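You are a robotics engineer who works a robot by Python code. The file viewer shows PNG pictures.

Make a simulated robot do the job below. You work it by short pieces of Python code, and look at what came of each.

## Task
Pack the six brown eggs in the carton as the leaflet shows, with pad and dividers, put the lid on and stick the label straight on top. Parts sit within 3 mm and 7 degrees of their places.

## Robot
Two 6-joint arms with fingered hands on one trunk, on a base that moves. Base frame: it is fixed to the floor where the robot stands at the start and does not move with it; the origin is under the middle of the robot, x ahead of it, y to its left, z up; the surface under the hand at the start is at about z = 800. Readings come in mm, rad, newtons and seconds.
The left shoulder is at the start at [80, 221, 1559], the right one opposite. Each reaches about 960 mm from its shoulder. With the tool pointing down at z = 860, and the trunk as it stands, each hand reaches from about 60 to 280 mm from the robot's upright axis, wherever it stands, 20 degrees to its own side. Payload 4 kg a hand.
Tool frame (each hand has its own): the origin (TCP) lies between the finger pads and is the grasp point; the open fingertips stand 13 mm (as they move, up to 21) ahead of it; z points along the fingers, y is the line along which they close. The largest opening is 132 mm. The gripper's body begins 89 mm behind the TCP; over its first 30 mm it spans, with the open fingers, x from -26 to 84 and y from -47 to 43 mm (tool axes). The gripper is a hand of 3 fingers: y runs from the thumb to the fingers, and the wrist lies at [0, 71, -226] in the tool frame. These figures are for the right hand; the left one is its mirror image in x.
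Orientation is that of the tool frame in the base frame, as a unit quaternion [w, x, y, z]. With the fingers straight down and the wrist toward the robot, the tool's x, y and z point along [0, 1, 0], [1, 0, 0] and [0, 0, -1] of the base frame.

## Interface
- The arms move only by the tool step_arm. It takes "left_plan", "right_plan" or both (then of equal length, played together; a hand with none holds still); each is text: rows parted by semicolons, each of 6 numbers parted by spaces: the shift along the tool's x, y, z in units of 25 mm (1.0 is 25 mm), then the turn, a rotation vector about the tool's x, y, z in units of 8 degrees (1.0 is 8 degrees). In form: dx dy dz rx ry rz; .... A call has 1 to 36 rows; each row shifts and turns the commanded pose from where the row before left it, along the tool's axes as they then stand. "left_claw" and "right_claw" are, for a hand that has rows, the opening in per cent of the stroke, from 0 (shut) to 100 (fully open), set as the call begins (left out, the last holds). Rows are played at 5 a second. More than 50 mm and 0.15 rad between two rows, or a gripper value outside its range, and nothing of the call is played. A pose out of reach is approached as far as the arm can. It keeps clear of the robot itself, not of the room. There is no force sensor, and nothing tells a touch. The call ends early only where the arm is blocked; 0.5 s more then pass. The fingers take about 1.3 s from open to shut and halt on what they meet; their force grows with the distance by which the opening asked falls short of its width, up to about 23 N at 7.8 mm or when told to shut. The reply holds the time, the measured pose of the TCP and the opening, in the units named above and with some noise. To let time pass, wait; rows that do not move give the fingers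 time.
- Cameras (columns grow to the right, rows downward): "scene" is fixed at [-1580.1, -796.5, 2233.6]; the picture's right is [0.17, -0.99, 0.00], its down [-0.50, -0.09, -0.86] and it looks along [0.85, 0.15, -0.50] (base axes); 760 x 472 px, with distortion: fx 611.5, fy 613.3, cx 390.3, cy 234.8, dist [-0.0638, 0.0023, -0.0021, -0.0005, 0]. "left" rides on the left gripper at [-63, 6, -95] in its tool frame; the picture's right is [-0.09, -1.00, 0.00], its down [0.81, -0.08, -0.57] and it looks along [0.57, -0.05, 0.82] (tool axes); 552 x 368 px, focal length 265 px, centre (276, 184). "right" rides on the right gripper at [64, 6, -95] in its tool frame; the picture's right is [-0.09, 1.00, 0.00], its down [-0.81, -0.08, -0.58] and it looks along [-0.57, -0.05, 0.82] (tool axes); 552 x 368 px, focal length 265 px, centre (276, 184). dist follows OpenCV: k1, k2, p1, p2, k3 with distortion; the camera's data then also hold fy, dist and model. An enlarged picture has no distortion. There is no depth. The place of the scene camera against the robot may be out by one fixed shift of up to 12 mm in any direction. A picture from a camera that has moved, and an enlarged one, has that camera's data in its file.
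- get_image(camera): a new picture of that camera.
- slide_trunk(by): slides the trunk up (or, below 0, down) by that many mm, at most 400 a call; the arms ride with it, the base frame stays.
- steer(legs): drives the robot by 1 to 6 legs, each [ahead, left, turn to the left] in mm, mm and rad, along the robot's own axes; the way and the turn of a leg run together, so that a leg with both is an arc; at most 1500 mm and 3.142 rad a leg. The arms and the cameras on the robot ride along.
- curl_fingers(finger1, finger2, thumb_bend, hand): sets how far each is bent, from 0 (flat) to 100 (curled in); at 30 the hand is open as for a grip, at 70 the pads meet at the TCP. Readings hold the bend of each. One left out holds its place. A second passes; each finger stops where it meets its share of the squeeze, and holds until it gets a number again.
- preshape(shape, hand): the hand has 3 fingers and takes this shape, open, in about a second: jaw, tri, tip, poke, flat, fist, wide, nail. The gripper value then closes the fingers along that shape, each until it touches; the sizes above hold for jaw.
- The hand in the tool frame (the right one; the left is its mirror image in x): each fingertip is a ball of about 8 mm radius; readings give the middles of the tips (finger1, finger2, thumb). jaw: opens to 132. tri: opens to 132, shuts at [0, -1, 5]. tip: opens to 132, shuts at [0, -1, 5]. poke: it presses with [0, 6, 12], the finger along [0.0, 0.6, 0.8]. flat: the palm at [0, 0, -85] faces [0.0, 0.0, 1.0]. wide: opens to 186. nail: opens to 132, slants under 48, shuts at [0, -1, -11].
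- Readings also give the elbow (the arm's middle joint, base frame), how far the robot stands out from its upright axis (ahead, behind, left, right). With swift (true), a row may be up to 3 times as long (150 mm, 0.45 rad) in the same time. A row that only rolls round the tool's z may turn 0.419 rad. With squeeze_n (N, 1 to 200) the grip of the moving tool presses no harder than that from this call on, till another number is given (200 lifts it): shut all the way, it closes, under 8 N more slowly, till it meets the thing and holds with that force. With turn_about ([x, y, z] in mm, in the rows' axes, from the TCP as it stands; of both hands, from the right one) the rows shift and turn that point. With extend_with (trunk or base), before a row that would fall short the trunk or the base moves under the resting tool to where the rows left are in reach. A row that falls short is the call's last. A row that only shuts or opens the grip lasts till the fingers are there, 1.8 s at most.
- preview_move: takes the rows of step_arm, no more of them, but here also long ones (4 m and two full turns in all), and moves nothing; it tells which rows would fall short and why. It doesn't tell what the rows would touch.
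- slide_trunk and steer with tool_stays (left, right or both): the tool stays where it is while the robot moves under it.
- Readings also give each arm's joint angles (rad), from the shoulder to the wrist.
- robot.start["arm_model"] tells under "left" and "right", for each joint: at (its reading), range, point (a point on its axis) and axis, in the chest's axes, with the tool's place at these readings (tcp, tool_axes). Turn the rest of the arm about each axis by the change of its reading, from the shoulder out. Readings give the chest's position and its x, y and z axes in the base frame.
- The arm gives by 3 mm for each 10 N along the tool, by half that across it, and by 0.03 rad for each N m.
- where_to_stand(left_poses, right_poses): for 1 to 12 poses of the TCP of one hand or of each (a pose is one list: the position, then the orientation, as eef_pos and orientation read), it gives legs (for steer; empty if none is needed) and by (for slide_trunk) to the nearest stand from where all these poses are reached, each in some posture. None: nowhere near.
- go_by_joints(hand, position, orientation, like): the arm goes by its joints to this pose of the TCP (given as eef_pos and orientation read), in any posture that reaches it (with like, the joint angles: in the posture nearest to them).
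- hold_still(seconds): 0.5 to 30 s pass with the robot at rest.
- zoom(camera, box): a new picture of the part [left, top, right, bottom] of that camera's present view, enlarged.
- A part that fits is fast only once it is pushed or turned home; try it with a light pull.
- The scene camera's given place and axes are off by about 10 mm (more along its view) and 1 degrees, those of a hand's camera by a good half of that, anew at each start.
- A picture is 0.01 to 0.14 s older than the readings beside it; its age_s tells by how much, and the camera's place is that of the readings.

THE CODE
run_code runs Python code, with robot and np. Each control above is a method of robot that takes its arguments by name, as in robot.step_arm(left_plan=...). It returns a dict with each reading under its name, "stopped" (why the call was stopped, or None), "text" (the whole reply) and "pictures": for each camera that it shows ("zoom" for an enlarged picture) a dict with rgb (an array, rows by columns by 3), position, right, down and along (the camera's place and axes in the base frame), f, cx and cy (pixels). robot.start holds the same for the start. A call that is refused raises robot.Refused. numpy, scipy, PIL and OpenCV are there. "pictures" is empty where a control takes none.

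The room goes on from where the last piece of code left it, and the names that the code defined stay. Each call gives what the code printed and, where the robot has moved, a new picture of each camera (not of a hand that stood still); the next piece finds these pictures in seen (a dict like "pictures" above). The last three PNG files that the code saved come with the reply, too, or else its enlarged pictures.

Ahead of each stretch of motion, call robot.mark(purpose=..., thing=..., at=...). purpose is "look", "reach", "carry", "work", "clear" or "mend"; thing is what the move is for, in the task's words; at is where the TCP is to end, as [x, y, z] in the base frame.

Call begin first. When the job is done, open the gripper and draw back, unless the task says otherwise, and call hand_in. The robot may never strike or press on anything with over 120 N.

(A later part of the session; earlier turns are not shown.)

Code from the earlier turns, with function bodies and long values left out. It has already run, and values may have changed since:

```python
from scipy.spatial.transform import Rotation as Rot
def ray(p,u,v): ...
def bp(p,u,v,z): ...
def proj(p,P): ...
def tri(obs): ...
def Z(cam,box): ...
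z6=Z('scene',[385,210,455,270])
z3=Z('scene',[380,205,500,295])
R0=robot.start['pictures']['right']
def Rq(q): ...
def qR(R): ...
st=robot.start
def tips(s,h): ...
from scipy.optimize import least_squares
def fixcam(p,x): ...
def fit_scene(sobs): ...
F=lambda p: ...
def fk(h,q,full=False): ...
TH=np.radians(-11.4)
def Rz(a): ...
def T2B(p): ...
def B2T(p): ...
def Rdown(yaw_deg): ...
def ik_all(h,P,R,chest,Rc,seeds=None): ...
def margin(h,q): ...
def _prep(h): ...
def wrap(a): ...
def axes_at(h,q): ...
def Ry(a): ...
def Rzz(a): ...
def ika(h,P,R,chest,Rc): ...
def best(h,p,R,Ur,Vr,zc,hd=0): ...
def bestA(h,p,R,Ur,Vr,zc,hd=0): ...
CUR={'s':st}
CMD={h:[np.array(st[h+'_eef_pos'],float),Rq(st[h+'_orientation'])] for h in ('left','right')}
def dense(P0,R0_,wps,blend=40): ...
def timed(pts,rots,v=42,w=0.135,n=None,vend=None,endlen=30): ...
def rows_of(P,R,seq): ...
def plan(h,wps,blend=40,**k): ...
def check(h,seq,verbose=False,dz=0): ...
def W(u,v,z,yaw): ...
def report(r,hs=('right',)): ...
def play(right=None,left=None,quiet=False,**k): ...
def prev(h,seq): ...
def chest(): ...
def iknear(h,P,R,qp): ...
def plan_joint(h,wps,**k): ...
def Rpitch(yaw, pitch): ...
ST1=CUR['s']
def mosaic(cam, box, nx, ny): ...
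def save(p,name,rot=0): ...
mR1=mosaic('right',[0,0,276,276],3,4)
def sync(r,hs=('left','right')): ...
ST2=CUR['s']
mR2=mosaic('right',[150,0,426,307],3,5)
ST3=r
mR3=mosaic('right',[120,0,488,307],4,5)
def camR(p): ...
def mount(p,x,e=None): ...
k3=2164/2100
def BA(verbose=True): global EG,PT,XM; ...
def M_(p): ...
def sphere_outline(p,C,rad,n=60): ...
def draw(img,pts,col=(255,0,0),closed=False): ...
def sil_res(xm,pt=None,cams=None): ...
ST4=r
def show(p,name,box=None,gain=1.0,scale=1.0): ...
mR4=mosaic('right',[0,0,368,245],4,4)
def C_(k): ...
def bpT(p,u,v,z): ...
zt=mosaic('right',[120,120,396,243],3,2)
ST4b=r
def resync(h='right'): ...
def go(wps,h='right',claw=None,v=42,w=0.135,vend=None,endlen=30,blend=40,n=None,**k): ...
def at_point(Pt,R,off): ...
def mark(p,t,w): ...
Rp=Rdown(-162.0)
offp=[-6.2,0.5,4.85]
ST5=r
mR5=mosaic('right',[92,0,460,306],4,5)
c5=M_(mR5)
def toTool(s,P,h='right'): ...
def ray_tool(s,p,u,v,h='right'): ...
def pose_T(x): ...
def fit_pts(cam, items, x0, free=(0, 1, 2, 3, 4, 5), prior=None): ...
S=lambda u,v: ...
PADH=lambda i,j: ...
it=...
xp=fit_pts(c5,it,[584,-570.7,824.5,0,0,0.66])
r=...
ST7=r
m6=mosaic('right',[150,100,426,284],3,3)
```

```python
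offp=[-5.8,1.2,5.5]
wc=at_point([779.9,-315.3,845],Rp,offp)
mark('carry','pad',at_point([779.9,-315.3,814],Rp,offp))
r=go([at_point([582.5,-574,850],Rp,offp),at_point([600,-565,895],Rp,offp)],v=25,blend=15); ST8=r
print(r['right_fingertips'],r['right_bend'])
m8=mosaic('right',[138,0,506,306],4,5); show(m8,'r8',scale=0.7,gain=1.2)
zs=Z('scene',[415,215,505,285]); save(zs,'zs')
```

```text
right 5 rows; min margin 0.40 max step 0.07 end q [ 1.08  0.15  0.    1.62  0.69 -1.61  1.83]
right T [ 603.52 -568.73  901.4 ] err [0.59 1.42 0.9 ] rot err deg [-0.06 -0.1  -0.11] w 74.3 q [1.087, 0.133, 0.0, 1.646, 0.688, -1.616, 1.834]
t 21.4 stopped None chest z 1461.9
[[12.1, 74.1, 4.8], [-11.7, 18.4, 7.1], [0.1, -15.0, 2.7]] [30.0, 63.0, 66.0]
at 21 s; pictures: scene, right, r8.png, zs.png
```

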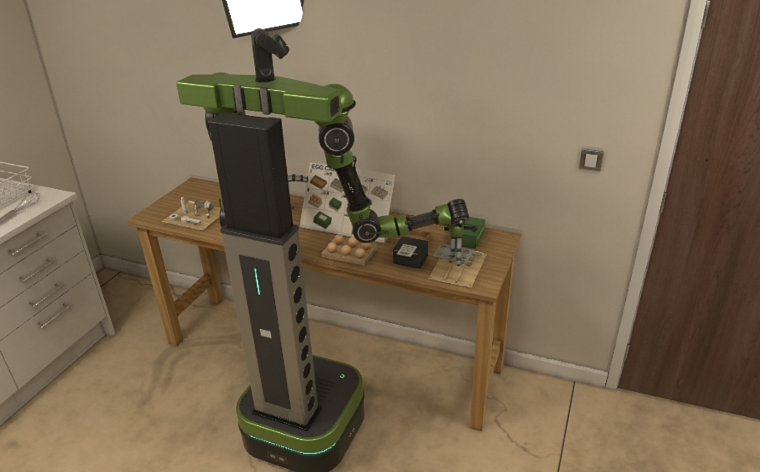

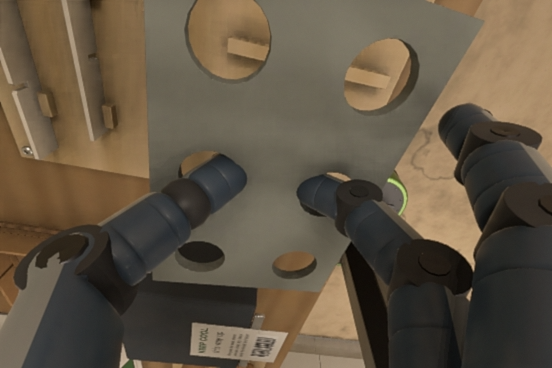

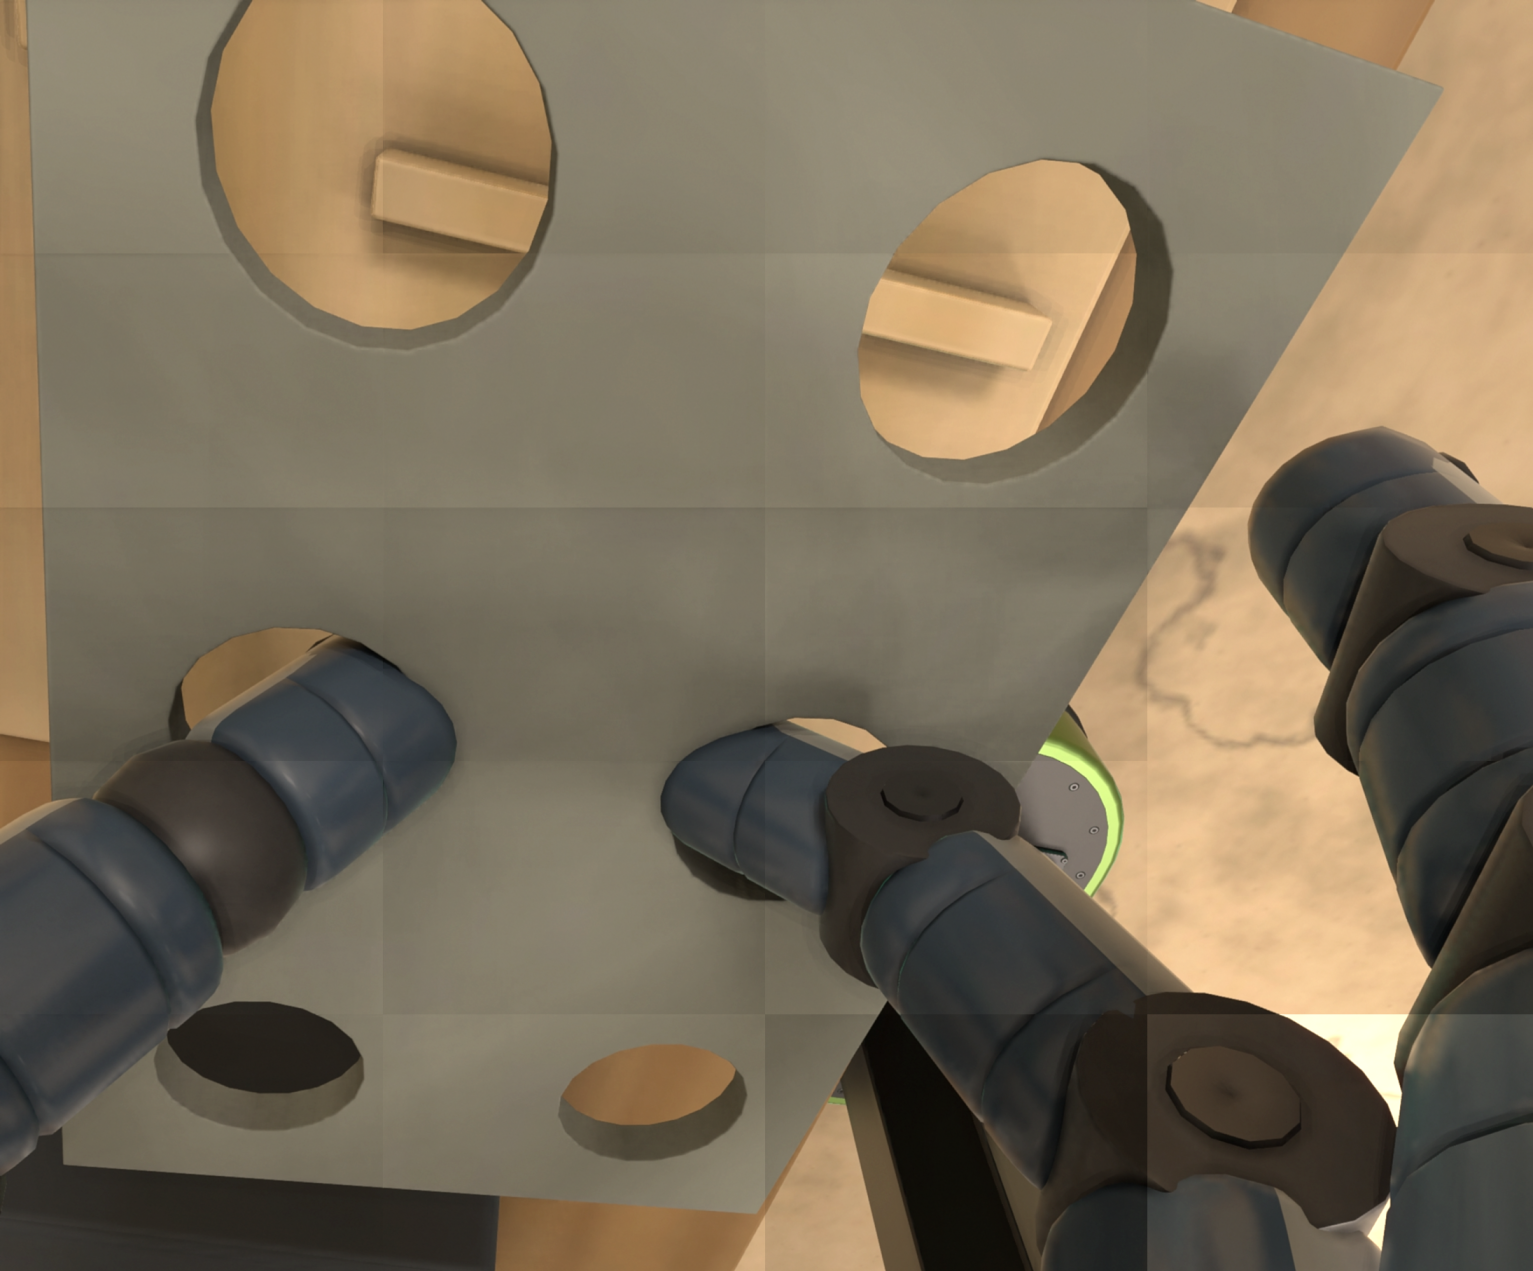

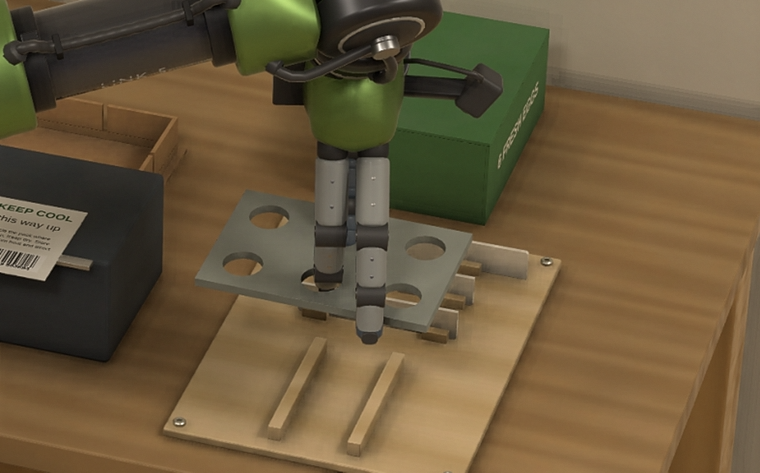

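```python
c8=M_(m8)
it=[('p',(-46,70,0),S(757,1214)),('p',(-46,-70,0),S(1443,88)),('p',(46,70,0),S(64,1164)),('l',(46,70,0),(46,-70,0),S(27,20)),('l',(46,70,0),(46,-70,0),S(48,700)),('l',(-46,-70,0),(46,-70,0),S(1200,2)),('l',(-46,-70,0),(-46,70,0),S(1067,707))]
for hh,uvs in {(1,-1):[(196,125),(557,155),(395,350)],(-1,-1):[(1060,160),(858,355),(1172,275),(970,483)],(1,0):[(169,715),(290,628)],(-1,0):[(815,718)],(1,1):[(363,1075),(265,1130),(250,1002),(156,1060)],(-1,1):[(559,1112),(746,1092),(670,1045),(640,1160)]}.items():
    it+=[('c',PADH(*hh),11.85,S(*uv)) for uv in uvs]
xp=fit_pts(c8,it,[600,-565,897,0,0,0])
def inhand(s,x,h='right'):
    P,R=pose_T(x);Rt=Rq(s[h+'_orientation']); return Rt.T@(P-np.array(s[h+'_eef_pos'])),Rt.T@R
def tool_for(ih,x):
    P,R=pose_T(x); Rt=R@ih[1].T; return (P-Rt@ih[0],Rt)
IH=inhand(ST8,xp); print(IH[0])
CART=np.array([779.9,-315.3,831.0,0,0,-0.1])
w=tool_for(IH,[779.9,-315.3,845,0,0,-0.1]); print(B2T(w[0]),np.degrees(B2T(Rot.from_matrix(w[1]@Rp.T).as_rotvec())))
```

```text
pose [ 598.79 -562.32  900.53   -0.35   -4.6    -1.12] rms px 0.9 max 1.9
[-7.55  2.54  0.85]
[ 784.8  -321.63  845.44] [0.29 4.5  0.9 ]
at 21 s; pictures: none, as the robot has not moved
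```

```python
LOG=[]
w=tool_for(IH,[779.9,-315.3,840,0,0,-0.1])
r=go([tool_for(IH,[700,-450,915,0,0,0]),tool_for(IH,[782,-325,905,0,0,-0.1]),tool_for(IH,[779.9,-315.3,870,0,0,-0.1]),w],vend=8,endlen=8,blend=25); ST9=r
m9=mosaic('right',[92,0,552,368],5,6); show(m9,'r9',scale=0.6,gain=1.2)
zs=Z('scene',[385,205,455,260]); save(zs,'zs')
```

```text
right 13 rows; min margin 0.41 max step 0.10 end q [ 0.33  0.13  0.    1.48  0.43 -1.14  2.41]
right T [ 784.56 -319.12  840.7 ] err [-0.24  2.5   0.26] rot err deg [ 0.1   0.05 -0.04] w 74.2 q [0.326, 0.113, 0.0, 1.506, 0.424, -1.147, 2.416]
t 24.4 stopped None chest z 1461.1
at 24 s; pictures: scene, right, r9.png, zs.png
```

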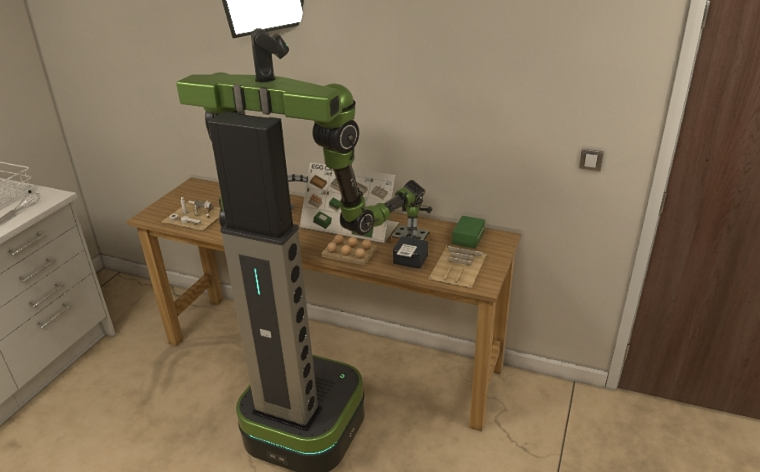

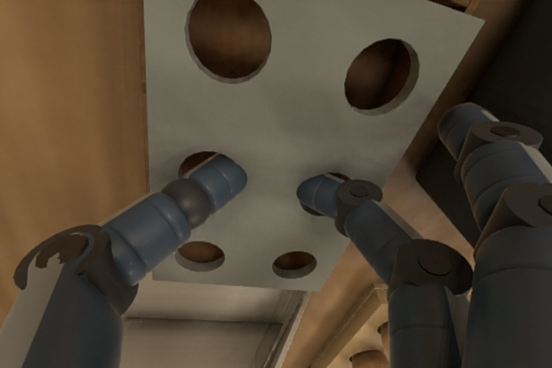

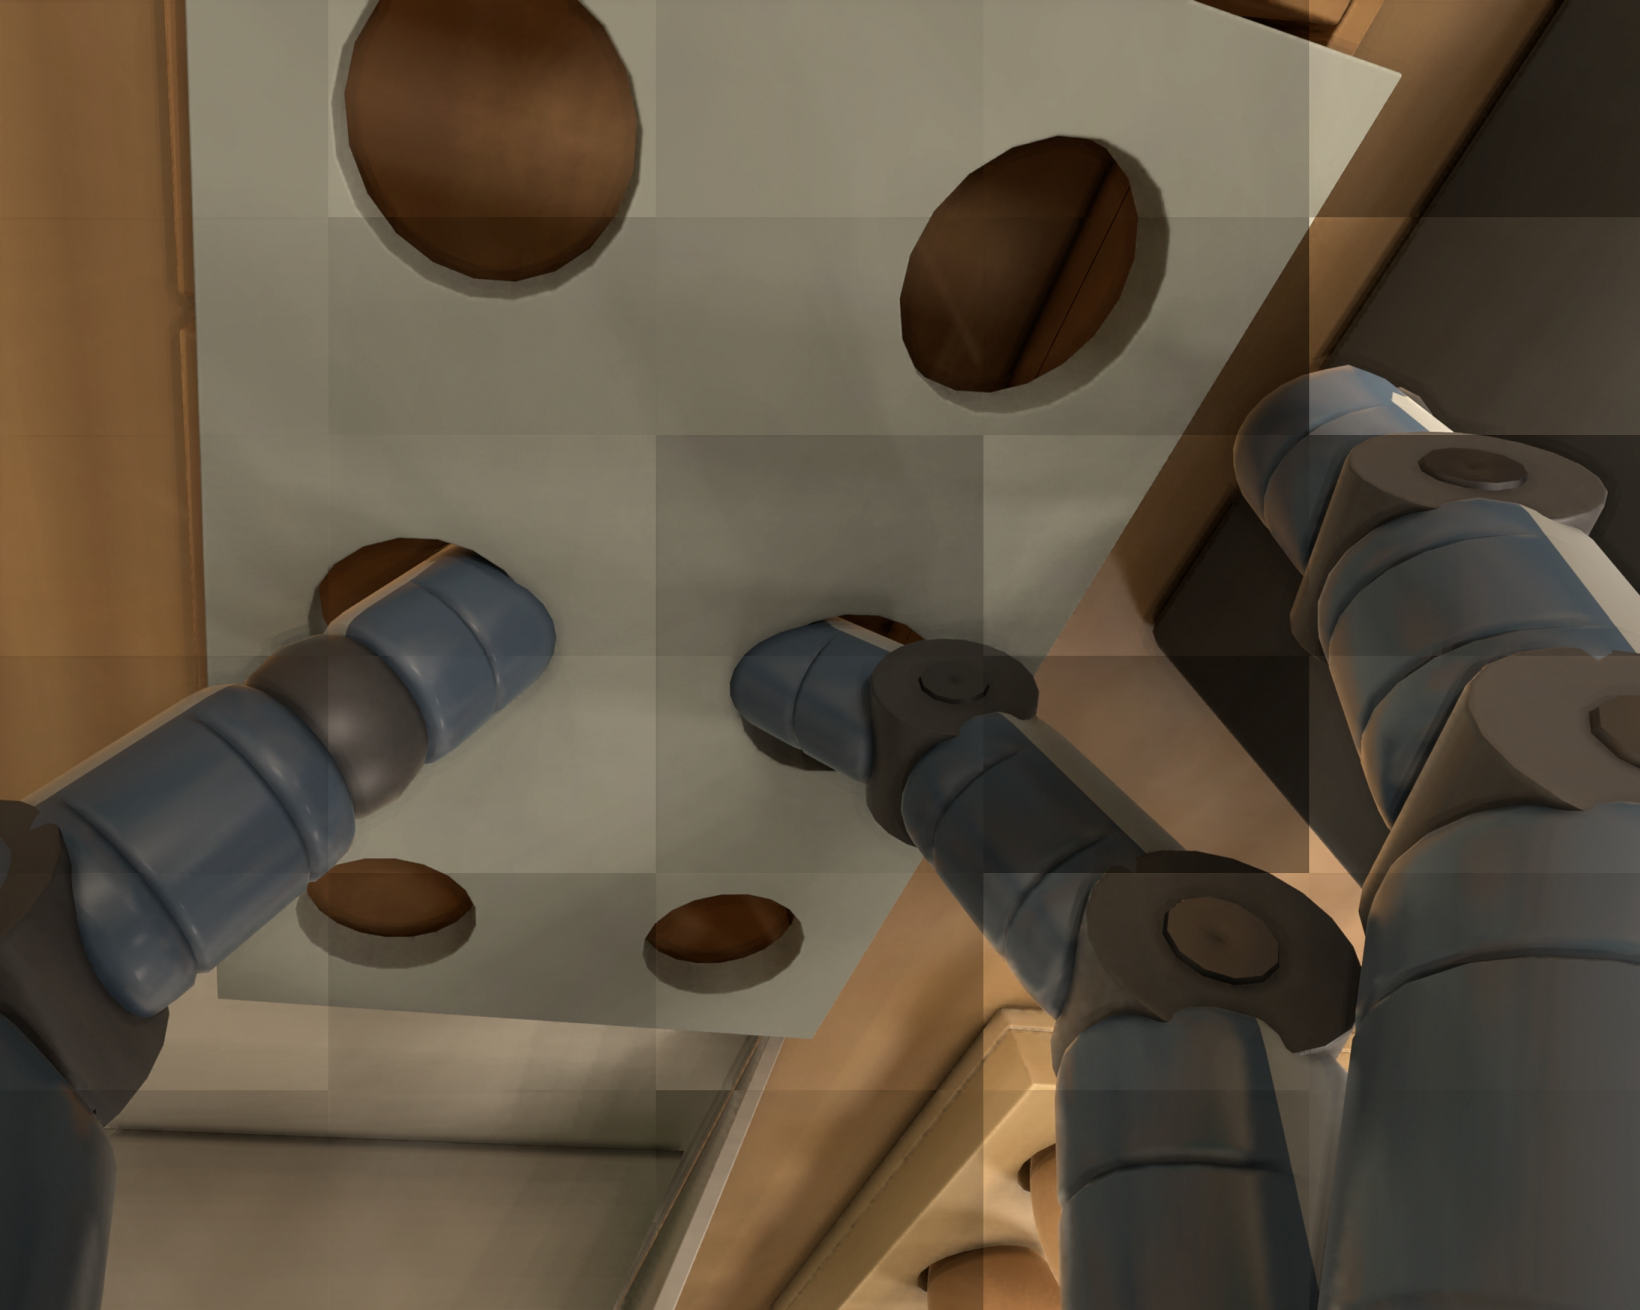

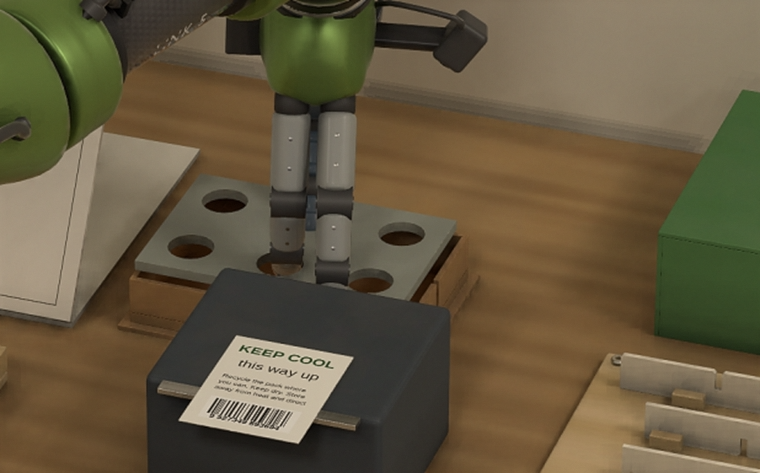

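```python
def box_edges(a,b,z0,z1):
    c=[(a,b),(a,-b),(-a,-b),(-a,b)];E=[]
    for i in range(4):
        E.append(((*c[i],z0),(*c[(i+1)%4],z0)))
        if z1!=z0: E+= [((*c[i],z1),(*c[(i+1)%4],z1)),((*c[i],z0),(*c[i],z1))]
    return E
CO=(49.6,73.5);CI=(46.8,70.9)
CARTE=box_edges(*CO,0,0)+box_edges(*CI,0,-25)+box_edges(54.6,78.5,-26,-26)
for s_ in (1,-1):
    for v in (-25.7,-22.3,22.3,25.7): CARTE.append(((s_*CO[0],v,0),(s_*CI[0],v,0)));CARTE.append(((s_*CI[0],v,0),(s_*CI[0],v,-20)))
    for u in (-1.7,1.7): CARTE.append(((u,s_*CO[1],0),(u,s_*CI[1],0)));CARTE.append(((u,s_*CI[1],0),(u,s_*CI[1],-20)))
def overlay(im,cam,E,x,col=(0,255,0),off=(0,0),sc=1):
    P,R=pose_T(np.array(x,float))
    for a,b in E:
        X=P+np.linspace(a,b,12)@R.T; X=X[(X-cam['position'])@cam['along']>15]
        if len(X)>1: draw(im,(proj(cam,X)-off)*sc,col)
def crop(p,box,gain=1.5): return np.ascontiguousarray(np.clip(p['rgb'][box[1]:box[3],box[0]:box[2]].astype(float)*gain,0,255).astype(np.uint8))
c9=M_(m9); out=[]
for box in [(200,0,500,1200),(1500,0,2450,1200)]:
    im=crop(m9,box,2); overlay(im,c9,CARTE,CART,off=box[:2]); out.append(im)
show(np.hstack(out),'ov')
```

```text
at 24 s; pictures: ov.png
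```

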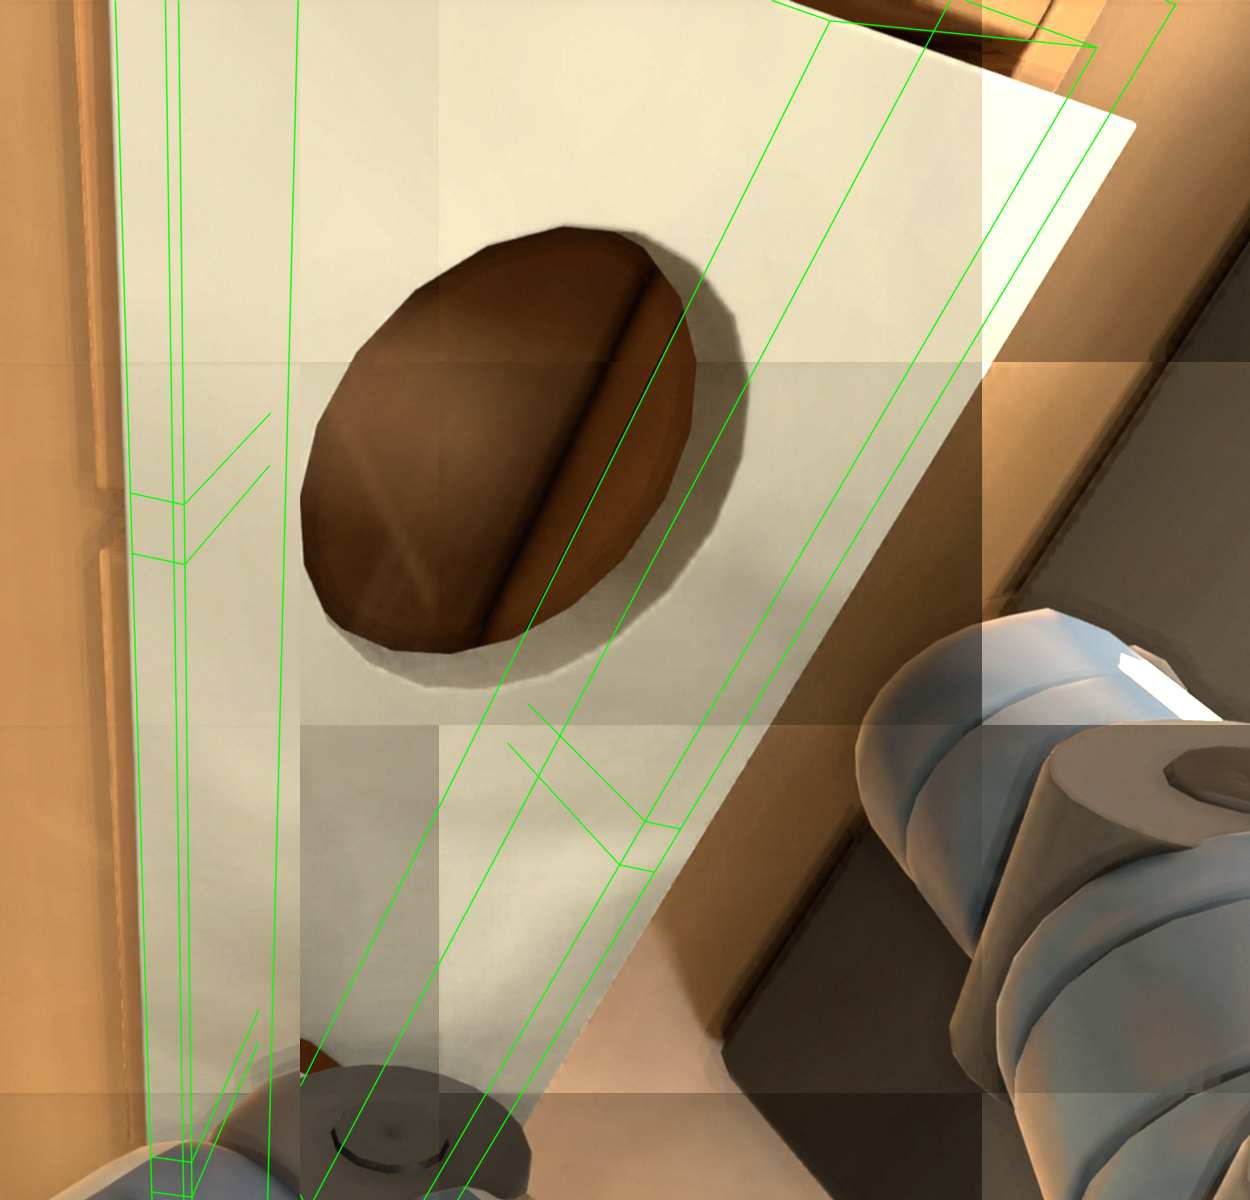

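```python
A=lambda u,v:(u+200,v); B=lambda u,v:(u+1200,v)
fo=((CO[0],-70,0),(CO[0],70,0)); no=((-CO[0],-70,0),(-CO[0],70,0))
it=[('l',*fo,A(79,5)),('l',*fo,A(133,1135)),('p',(CO[0],-25.7,0),A(98,488)),('p',(CO[0],-22.3,0),A(100,549)),('l',*no,B(1105,1)),('l',*no,B(1053,92)),('p',(-CI[0],-CI[1],0),B(1030,36)),
('l',(-CI[0],-70,-20),(-CI[0],70,-20),B(683,313)),('l',(-CI[0],-70,-20),(-CI[0],70,-20),B(527,630)),('l',(-CI[0],-70,-25),(-CI[0],70,-25),B(655,265)),('l',(-CI[0],-70,-25),(-CI[0],70,-25),B(482,640))]
xc=fit_pts(c9,it,CART,free=(0,1,2,5))
S6=lambda u,v:(u/.6,v/.6)
it=[('p',(-46,70,0),S6(813,1039)),('p',(-46,-70,0),S6(1402,74)),('p',(46,70,0),S6(218,998)),('l',(46,70,0),(46,-70,0),A(110,5)),('l',(46,70,0),(46,-70,0),A(146,1135)),('l',(-46,-70,0),(46,-70,0),B(790,1)),('l',(-46,-70,0),(-46,70,0),B(545,1100))]
for hh,uvs in {(1,-1):[(332,105),(642,130),(505,298)],(-1,-1):[(1065,136),(900,300),(1169,232),(995,412)],(1,0):[(410,538)],(-1,0):[(860,615)],(1,1):[(475,915),(390,968),(380,858)],(-1,1):[(643,952),(803,932),(738,894),(712,993)]}.items():
    it+=[('c',PADH(*hh),11.85,S6(*uv)) for uv in uvs]
xp=fit_pts(c9,it,[780,-313,840,0,0,0])
show(crop(m9,(1950,0,2450,250),1.6),'ov',scale=2)
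```

```text
pose [ 781.87 -314.78  829.18    0.      0.      0.25] rms px 2.5 max 4.9
pose [ 781.08 -313.05  839.5    -0.06   -0.18   -0.1 ] rms px 1.2 max 3.6
at 24 s; pictures: ov.png
```

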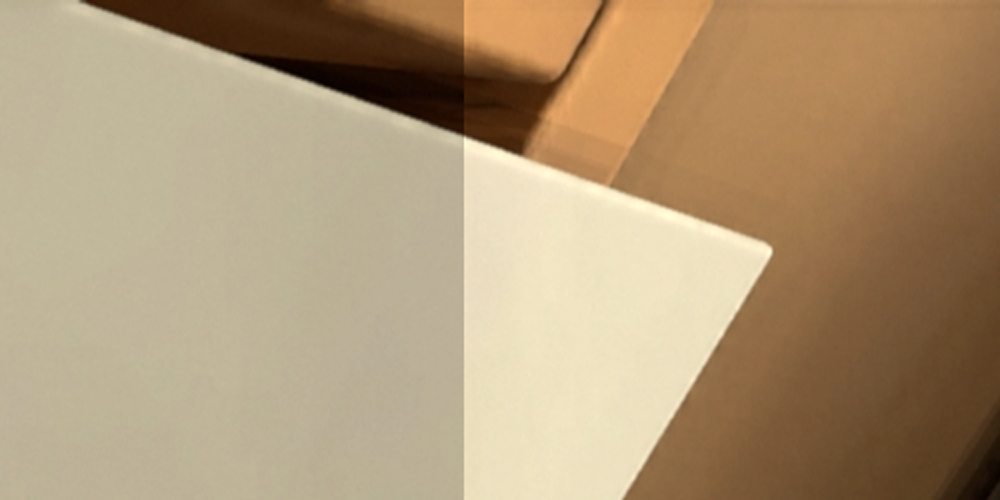

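```python
def cam_in_tool(s,p,h='right'):
    Rt=Rq(np.array(s[h+'_orientation'])); return Rt.T@(np.array(p['position'])-np.array(s[h+'_eef_pos'])),Rt.T@camR(p)
ref=cam_in_tool(st,R0)
for n,s_,p in [('0',st,R0),('1',ST1,mR1),('2',ST2,mR2),('3',ST3,mR3),('4',ST4,mR4),('4b',ST4b,zt),('5',ST5,mR5),('7',ST7,m6),('8',ST8,m8),('9',ST9,m9),('9own',ST9,ST9['pictures']['right'] if ST9['pictures'] else m9),('9seen',ST9,seen['right'])]:
    a,b=cam_in_tool(s_,p); print(n,a,np.degrees(Rot.from_matrix(b@ref[1].T).as_rotvec()))
print(ST9['pictures'].keys())
```

```text
0 [ 61.93   5.07 -95.32] [0. 0. 0.]
1 [ 63.77   5.17 -94.12] [ 0.1   0.02 -0.08]
2 [ 65.68   6.61 -94.82] [ 0.02  0.19 -0.07]
3 [ 65.59   8.24 -96.13] [ 0.12  0.04 -0.07]
4 [ 64.51   7.14 -93.82] [ 0.02 -0.04  0.04]
4b [ 64.61   7.12 -93.72] [ 0.01 -0.08  0.06]
5 [ 64.99   8.   -94.9 ] [-0.07  0.03  0.03]
7 [ 63.     6.4  -94.19] [ 0.04  0.23 -0.01]
8 [ 63.96   7.73 -94.62] [ 0.03  0.07 -0.17]
9 [ 64.38   6.35 -94.07] [ 0.08  0.19 -0.23]
9own [ 64.38   6.35 -94.07] [ 0.08  0.19 -0.23]
9seen [ 64.38   6.35 -94.07] [ 0.08  0.19 -0.23]
dict_keys([])
at 24 s; pictures: none, as the robot has not moved
```

```python
def rel(d,rot=(0,0,0),about=None,base=None,h='right'):
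    P,R=base or CMD[h]; Q=Rot.from_rotvec(T2B(np.radians(rot))).as_matrix(); c=P if about is None else T2B(about)
    return (c+Q@(P-c)+T2B(d),Q@R)
def mv(wps,h='right',claw=None,v=42,w=0.135,vend=None,endlen=30,blend=40,n=None,pre=0,**k):
    s=plan(h,wps,blend=blend,v=v,w=w,vend=vend,endlen=endlen,n=n); s=[(CMD[h][0].copy(),CMD[h][1].copy())]*pre+s; check(h,s)
    if claw is not None: k[h+'_claw']=float(claw)
    return play(**{h:s},**k)
w1=rel([0.8,-1.7,-3],(0.06,0.18,0.3),about=xp[:3]); w2=rel([0,0,-7],base=w1)
r=mv([w1,w2],v=2.5,blend=0); ST10=r
print(r['right_fingertips'])
m10=mosaic('right',[92,0,552,368],5,6); show(m10,'r9',scale=0.6,gain=1.2)
zs=Z('scene',[385,205,455,260]); save(zs,'zs')
```

```text
right 6 rows; min margin 0.60 max step 0.03 end q [ 0.34  0.13  0.    1.45  0.44 -1.12  2.39]
right T [ 786.25 -322.45  829.5 ] err [ 0.6   0.85 -0.92] rot err deg [ 0.04 -0.13 -0.34] w 74.2 q [0.332, 0.119, 0.0, 1.466, 0.433, -1.119, 2.396]
t 26.1 stopped None chest z 1461.1
[[12.1, 74.1, 4.8], [-11.7, 18.4, 7.1], [0.1, -15.0, 2.7]]
at 26 s; pictures: scene, right, r9.png, zs.png
```

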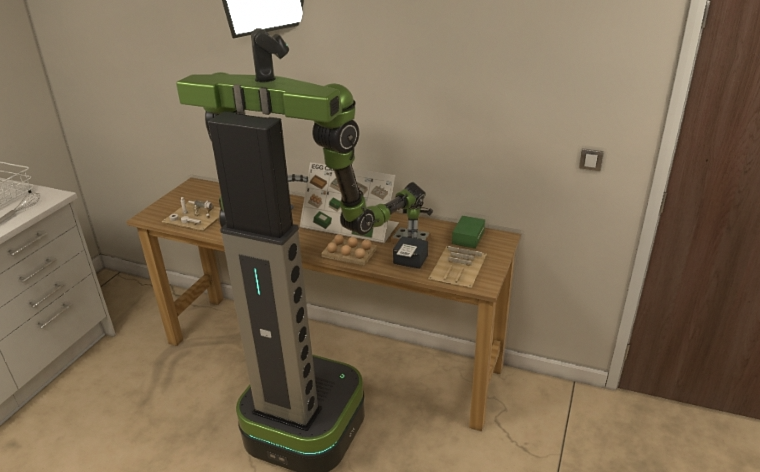

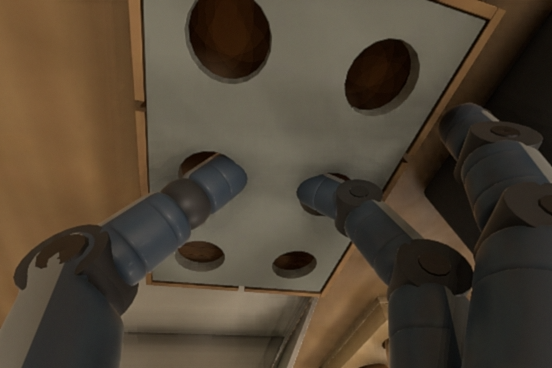

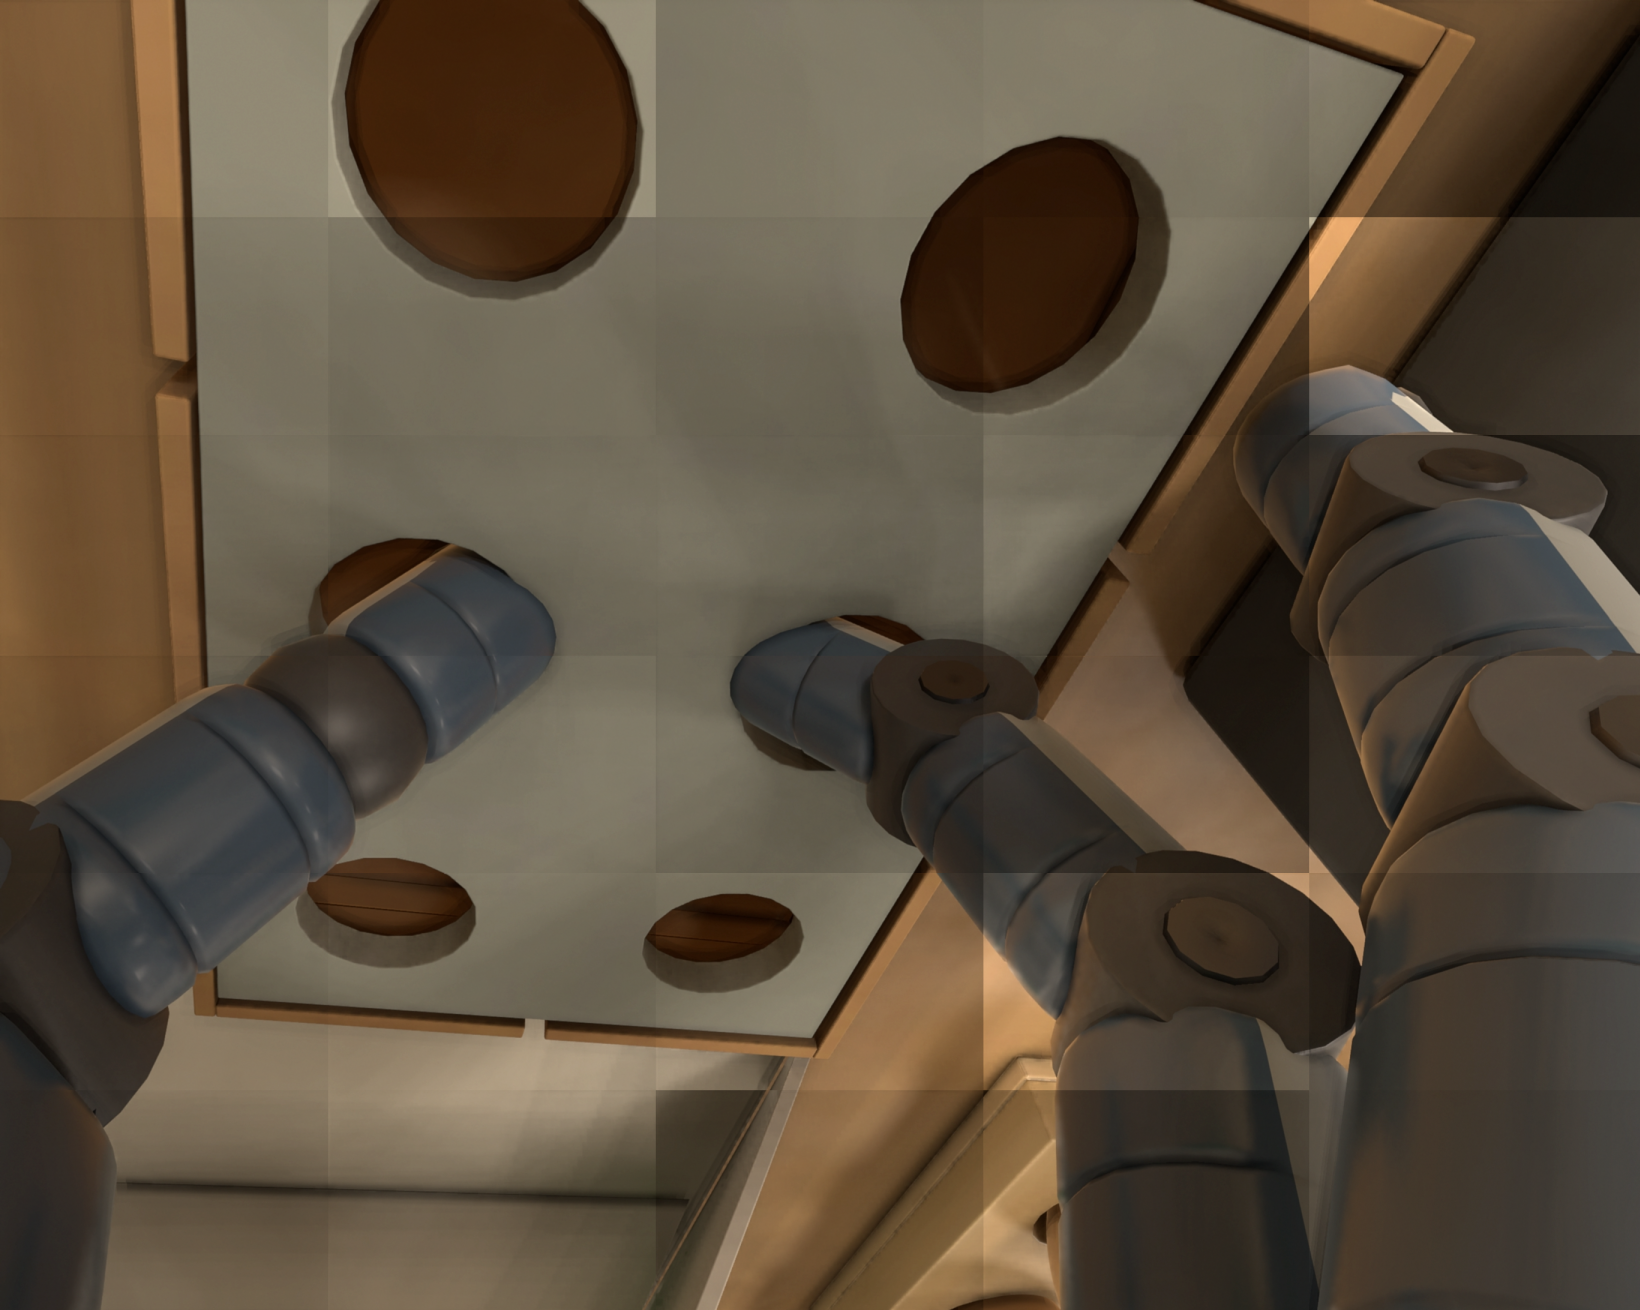

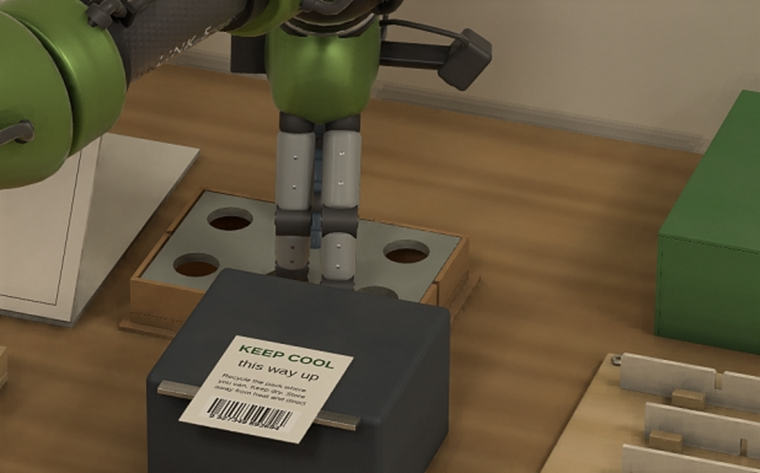

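```python
c10=M_(m10)
it=[('p',(CO[0],-25.7,0),S6(155,355)),('p',(CO[0],-22.3,0),S6(156,394)),('p',(-CO[0],-CO[1],0),S6(1475,40)),('p',(-CI[0],-CI[1],0),S6(1424,68)),('p',(CO[0],CO[1],0),S6(195,1014)),('p',(-CO[0],CO[1],0),S6(824,1058)),('p',(1.7,CO[1],0),S6(523,1037)),('p',(-1.7,CO[1],0),S6(545,1039)),('l',*fo,S6(132,2)),('p',(-CO[0],-25.7,0),S6(1145,556)),('p',(-CO[0],-22.3,0),S6(1130,581))]
xc10=fit_pts(c10,it,CART)
r=mv([rel([0,0,-11.5])],v=5); print(r['right_fingertips'])
mark('clear','pad',rel([0,0,70]))
r=robot.curl_fingers(finger2=61.5,thumb_bend=62,hand='right'); print(r['right_bend'],r['right_fingertips']); report(r)
```

```text
pose [ 782.4  -316.62  830.29   -0.      0.11   -0.03] rms px 2.0 max 6.4
right 4 rows; min margin 0.62 max step 0.03 end q [ 0.33  0.14  0.    1.41  0.44 -1.09  2.37]
right T [ 785.76 -322.55  819.4 ] err [0.11 0.75 0.48] rot err deg [ 0.04 -0.39 -0.18] w 74.2 q [0.333, 0.122, 0.0, 1.435, 0.44, -1.091, 2.379]
t 27.1 stopped None chest z 1461.1
[[12.1, 74.1, 4.8], [-11.7, 18.4, 7.1], [0.1, -15.0, 2.7]]
[30.0, 61.0, 63.0] [[12.1, 74.1, 4.8], [-11.9, 22.4, 6.8], [-0.4, -19.3, 4.2]]
right T [ 785.93 -322.42  819.4 ] err [0.29 0.89 0.48] rot err deg [ 0.04 -0.39 -0.18] w 79.3 q [0.333, 0.122, 0.0, 1.433, 0.442, -1.089, 2.377]
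t 28.5 stopped None chest z 1461.1
at 28 s; pictures: scene, right
```

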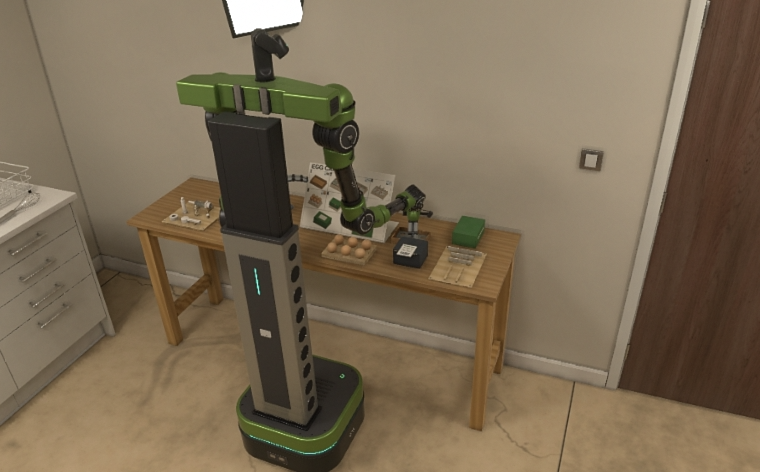

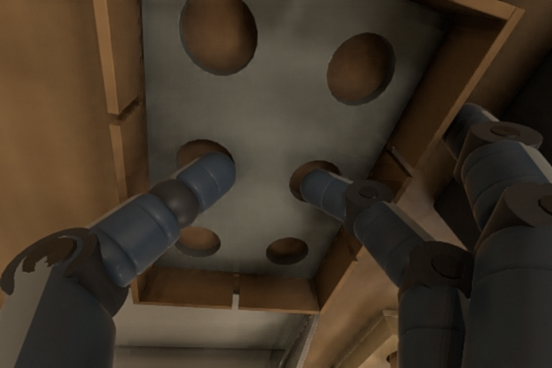

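```python
ST11=CUR['s']
print('lid near-left bottom',[ (B2T(x[0]),x[1]) for x in [tri([(C_('2'),202,170),(C_('3'),187*k3,231*k3),(F(z3),442,204)])]])
print('lid near-left top',[ (B2T(x[0]),x[1]) for x in [tri([(C_('2'),105,207),(F(z3),443,145)])]])
print('lid near-left top',bpT(C_('2'),105,207,870),bpT(C_('2'),202,170,802))
for zt_ in (868,872): print([bpT(F(z3),u,v,zt_) for u,v in [(443,145),(571,166),(617,75),(495,55)]])
mt=mosaic('right',[0,130,276,368],3,4); show(mt,'ov',gain=2,scale=0.8); print(mt['rgb'].shape)
```

```text
lid near-left bottom [(array([ 813.55, -494.67,  802.26]), [0.6, 0.9, 1.6])]
lid near-left top [(array([ 815.  , -494.06,  858.74]), [0.6, 0.6])]
lid near-left top [ 810.76 -494.58  870.  ] [ 813.34 -494.07  802.  ]
[array([ 800.31, -498.71,  868.  ]), array([ 803.22, -605.45,  868.  ]), array([ 960.08, -605.13,  868.  ]), array([ 959.06, -498.53,  868.  ])]
[array([ 793.9 , -500.45,  872.  ]), array([ 796.8 , -606.88,  872.  ]), array([ 953.19, -606.56,  872.  ]), array([ 952.18, -500.27,  872.  ])]
(1432, 1656, 3)
at 28 s; pictures: ov.png
```

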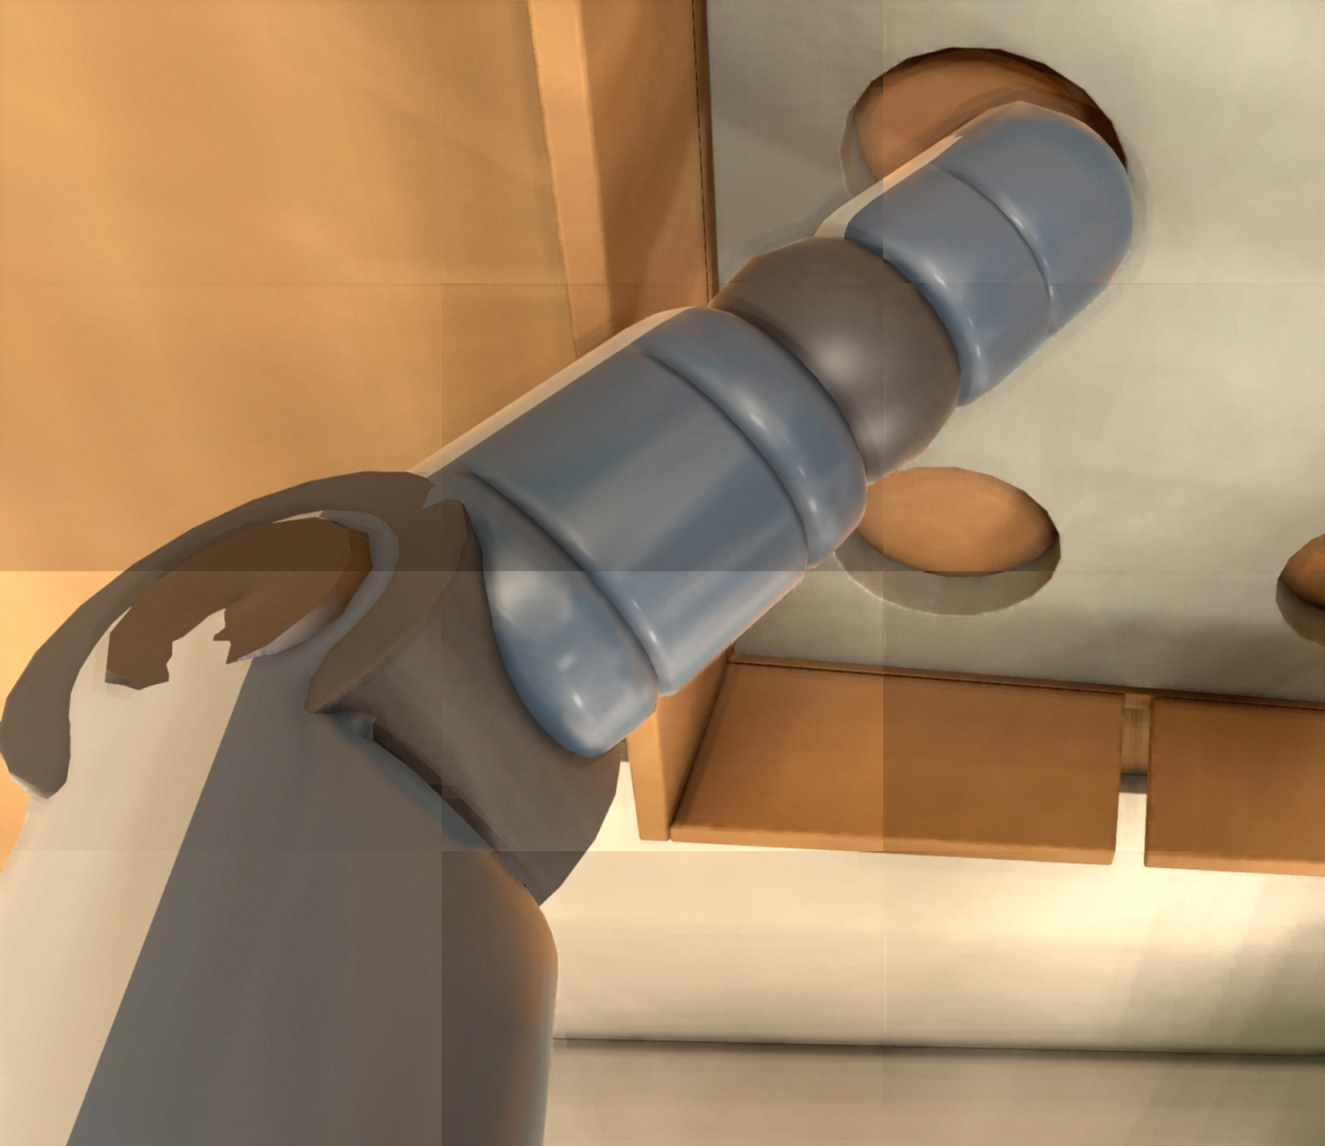

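```python
NOM=(np.array([64.,6,-95]),ref[1])
def toolcam(p):  # this picture's camera in the tool frame, mount-corrected
    q=dict(p); q.update(position=NOM[0].copy(),right=NOM[1][:,0],down=NOM[1][:,1],along=NOM[1][:,2]); return mount(q,XM)
print(np.mean([cam_in_tool(s_,p)[0] for s_,p in [(st,R0),(ST1,mR1),(ST2,mR2),(ST3,mR3),(ST4,mR4),(ST5,mR5),(ST7,m6),(ST8,m8),(ST9,m9),(ST10,m10)]],0))
ct=toolcam(mt)
for n,(u,v,x) in dict(knuckle=(235,600,12),joint=(838,358,0),tip=(1035,200,0)).items():
    o,d=ray(ct,u/.8,v/.8); print(n,o+d*(x-o[0])/d[0])
m11=mosaic('right',[92,0,552,368],5,6); c11=M_(m11)
im=crop(m11,(0,0,2700,2100),2.2); x=xc10.copy()
overlay(im,c11,CARTE,x); x[2]-=20
PADE=box_edges(46,70,0,0)+[((24*i+11.85*np.cos(a),48*j+11.85*np.sin(a),0),(24*i+11.85*np.cos(a+.32),48*j+11.85*np.sin(a+.32),0)) for i in(1,-1) for j in(-1,0,1) for a in np.arange(0,6.28,.314)]
overlay(im,c11,PADE,x,(255,0,0)); show(im,'ov',scale=0.5)
```

```text
[ 64.27   6.76 -94.75]
knuckle [ 12.   -47.35 -45.55]
joint [  0.   -31.77 -15.34]
tip [  0.   -21.11   3.87]
at 28 s; pictures: ov.png
```

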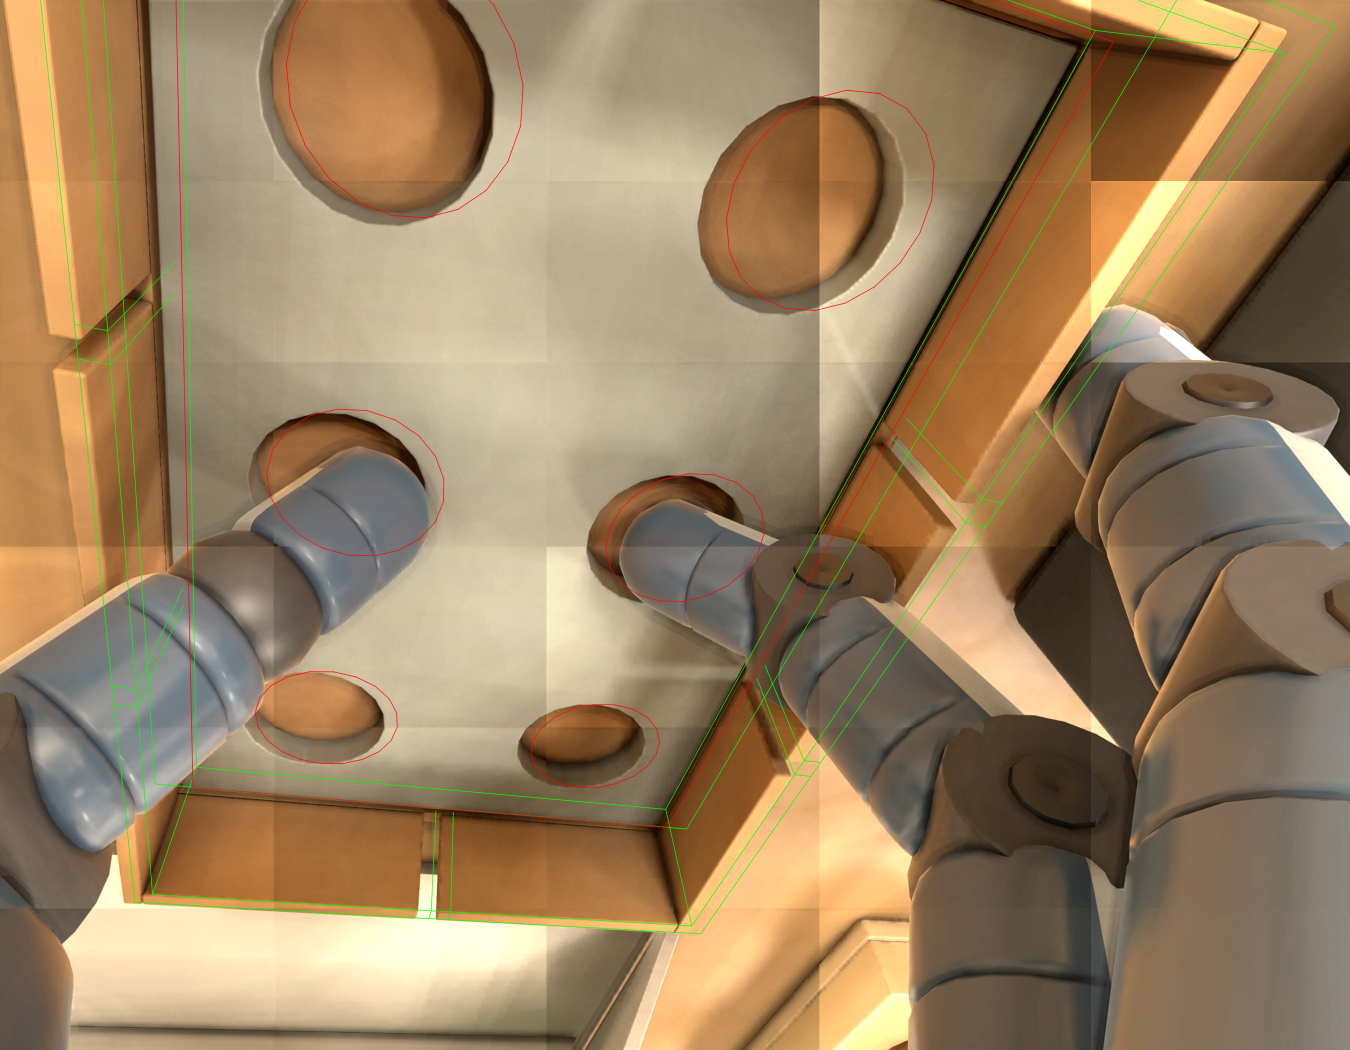

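```python
w1=rel([0,0,35]); w2=(T2B([775,-345,900]),Rdown(-175))
r=mv([w1,w2],v=30,blend=15); ST12=r
m12=mosaic('right',[138,0,414,245],3,4); show(m12,'ov',gain=1.3)
zs=Z('scene',[385,210,455,270]); 
d=np.abs(zs['rgb'].astype(int)-z6['rgb'].astype(int)).astype(np.uint8); save(np.vstack([zs['rgb'][80:300,100:520],z6['rgb'][80:300,100:520],np.clip(d[80:300,100:520]*3.,0,255).astype(np.uint8)]),'zs')
```

```text
right 5 rows; min margin 0.35 max step 0.10 end q [ 0.37  0.05  0.    1.73  0.31 -1.16  2.66]
right T [ 773.5  -344.71  899.6 ] err [-1.5   0.29 -0.4 ] rot err deg [ 0.09 -0.07  0.08] w 81.9 q [0.372, 0.042, 0.0, 1.751, 0.316, -1.162, 2.655]
t 30.8 stopped None chest z 1461.1
at 31 s; pictures: scene, right, ov.png, zs.png
```

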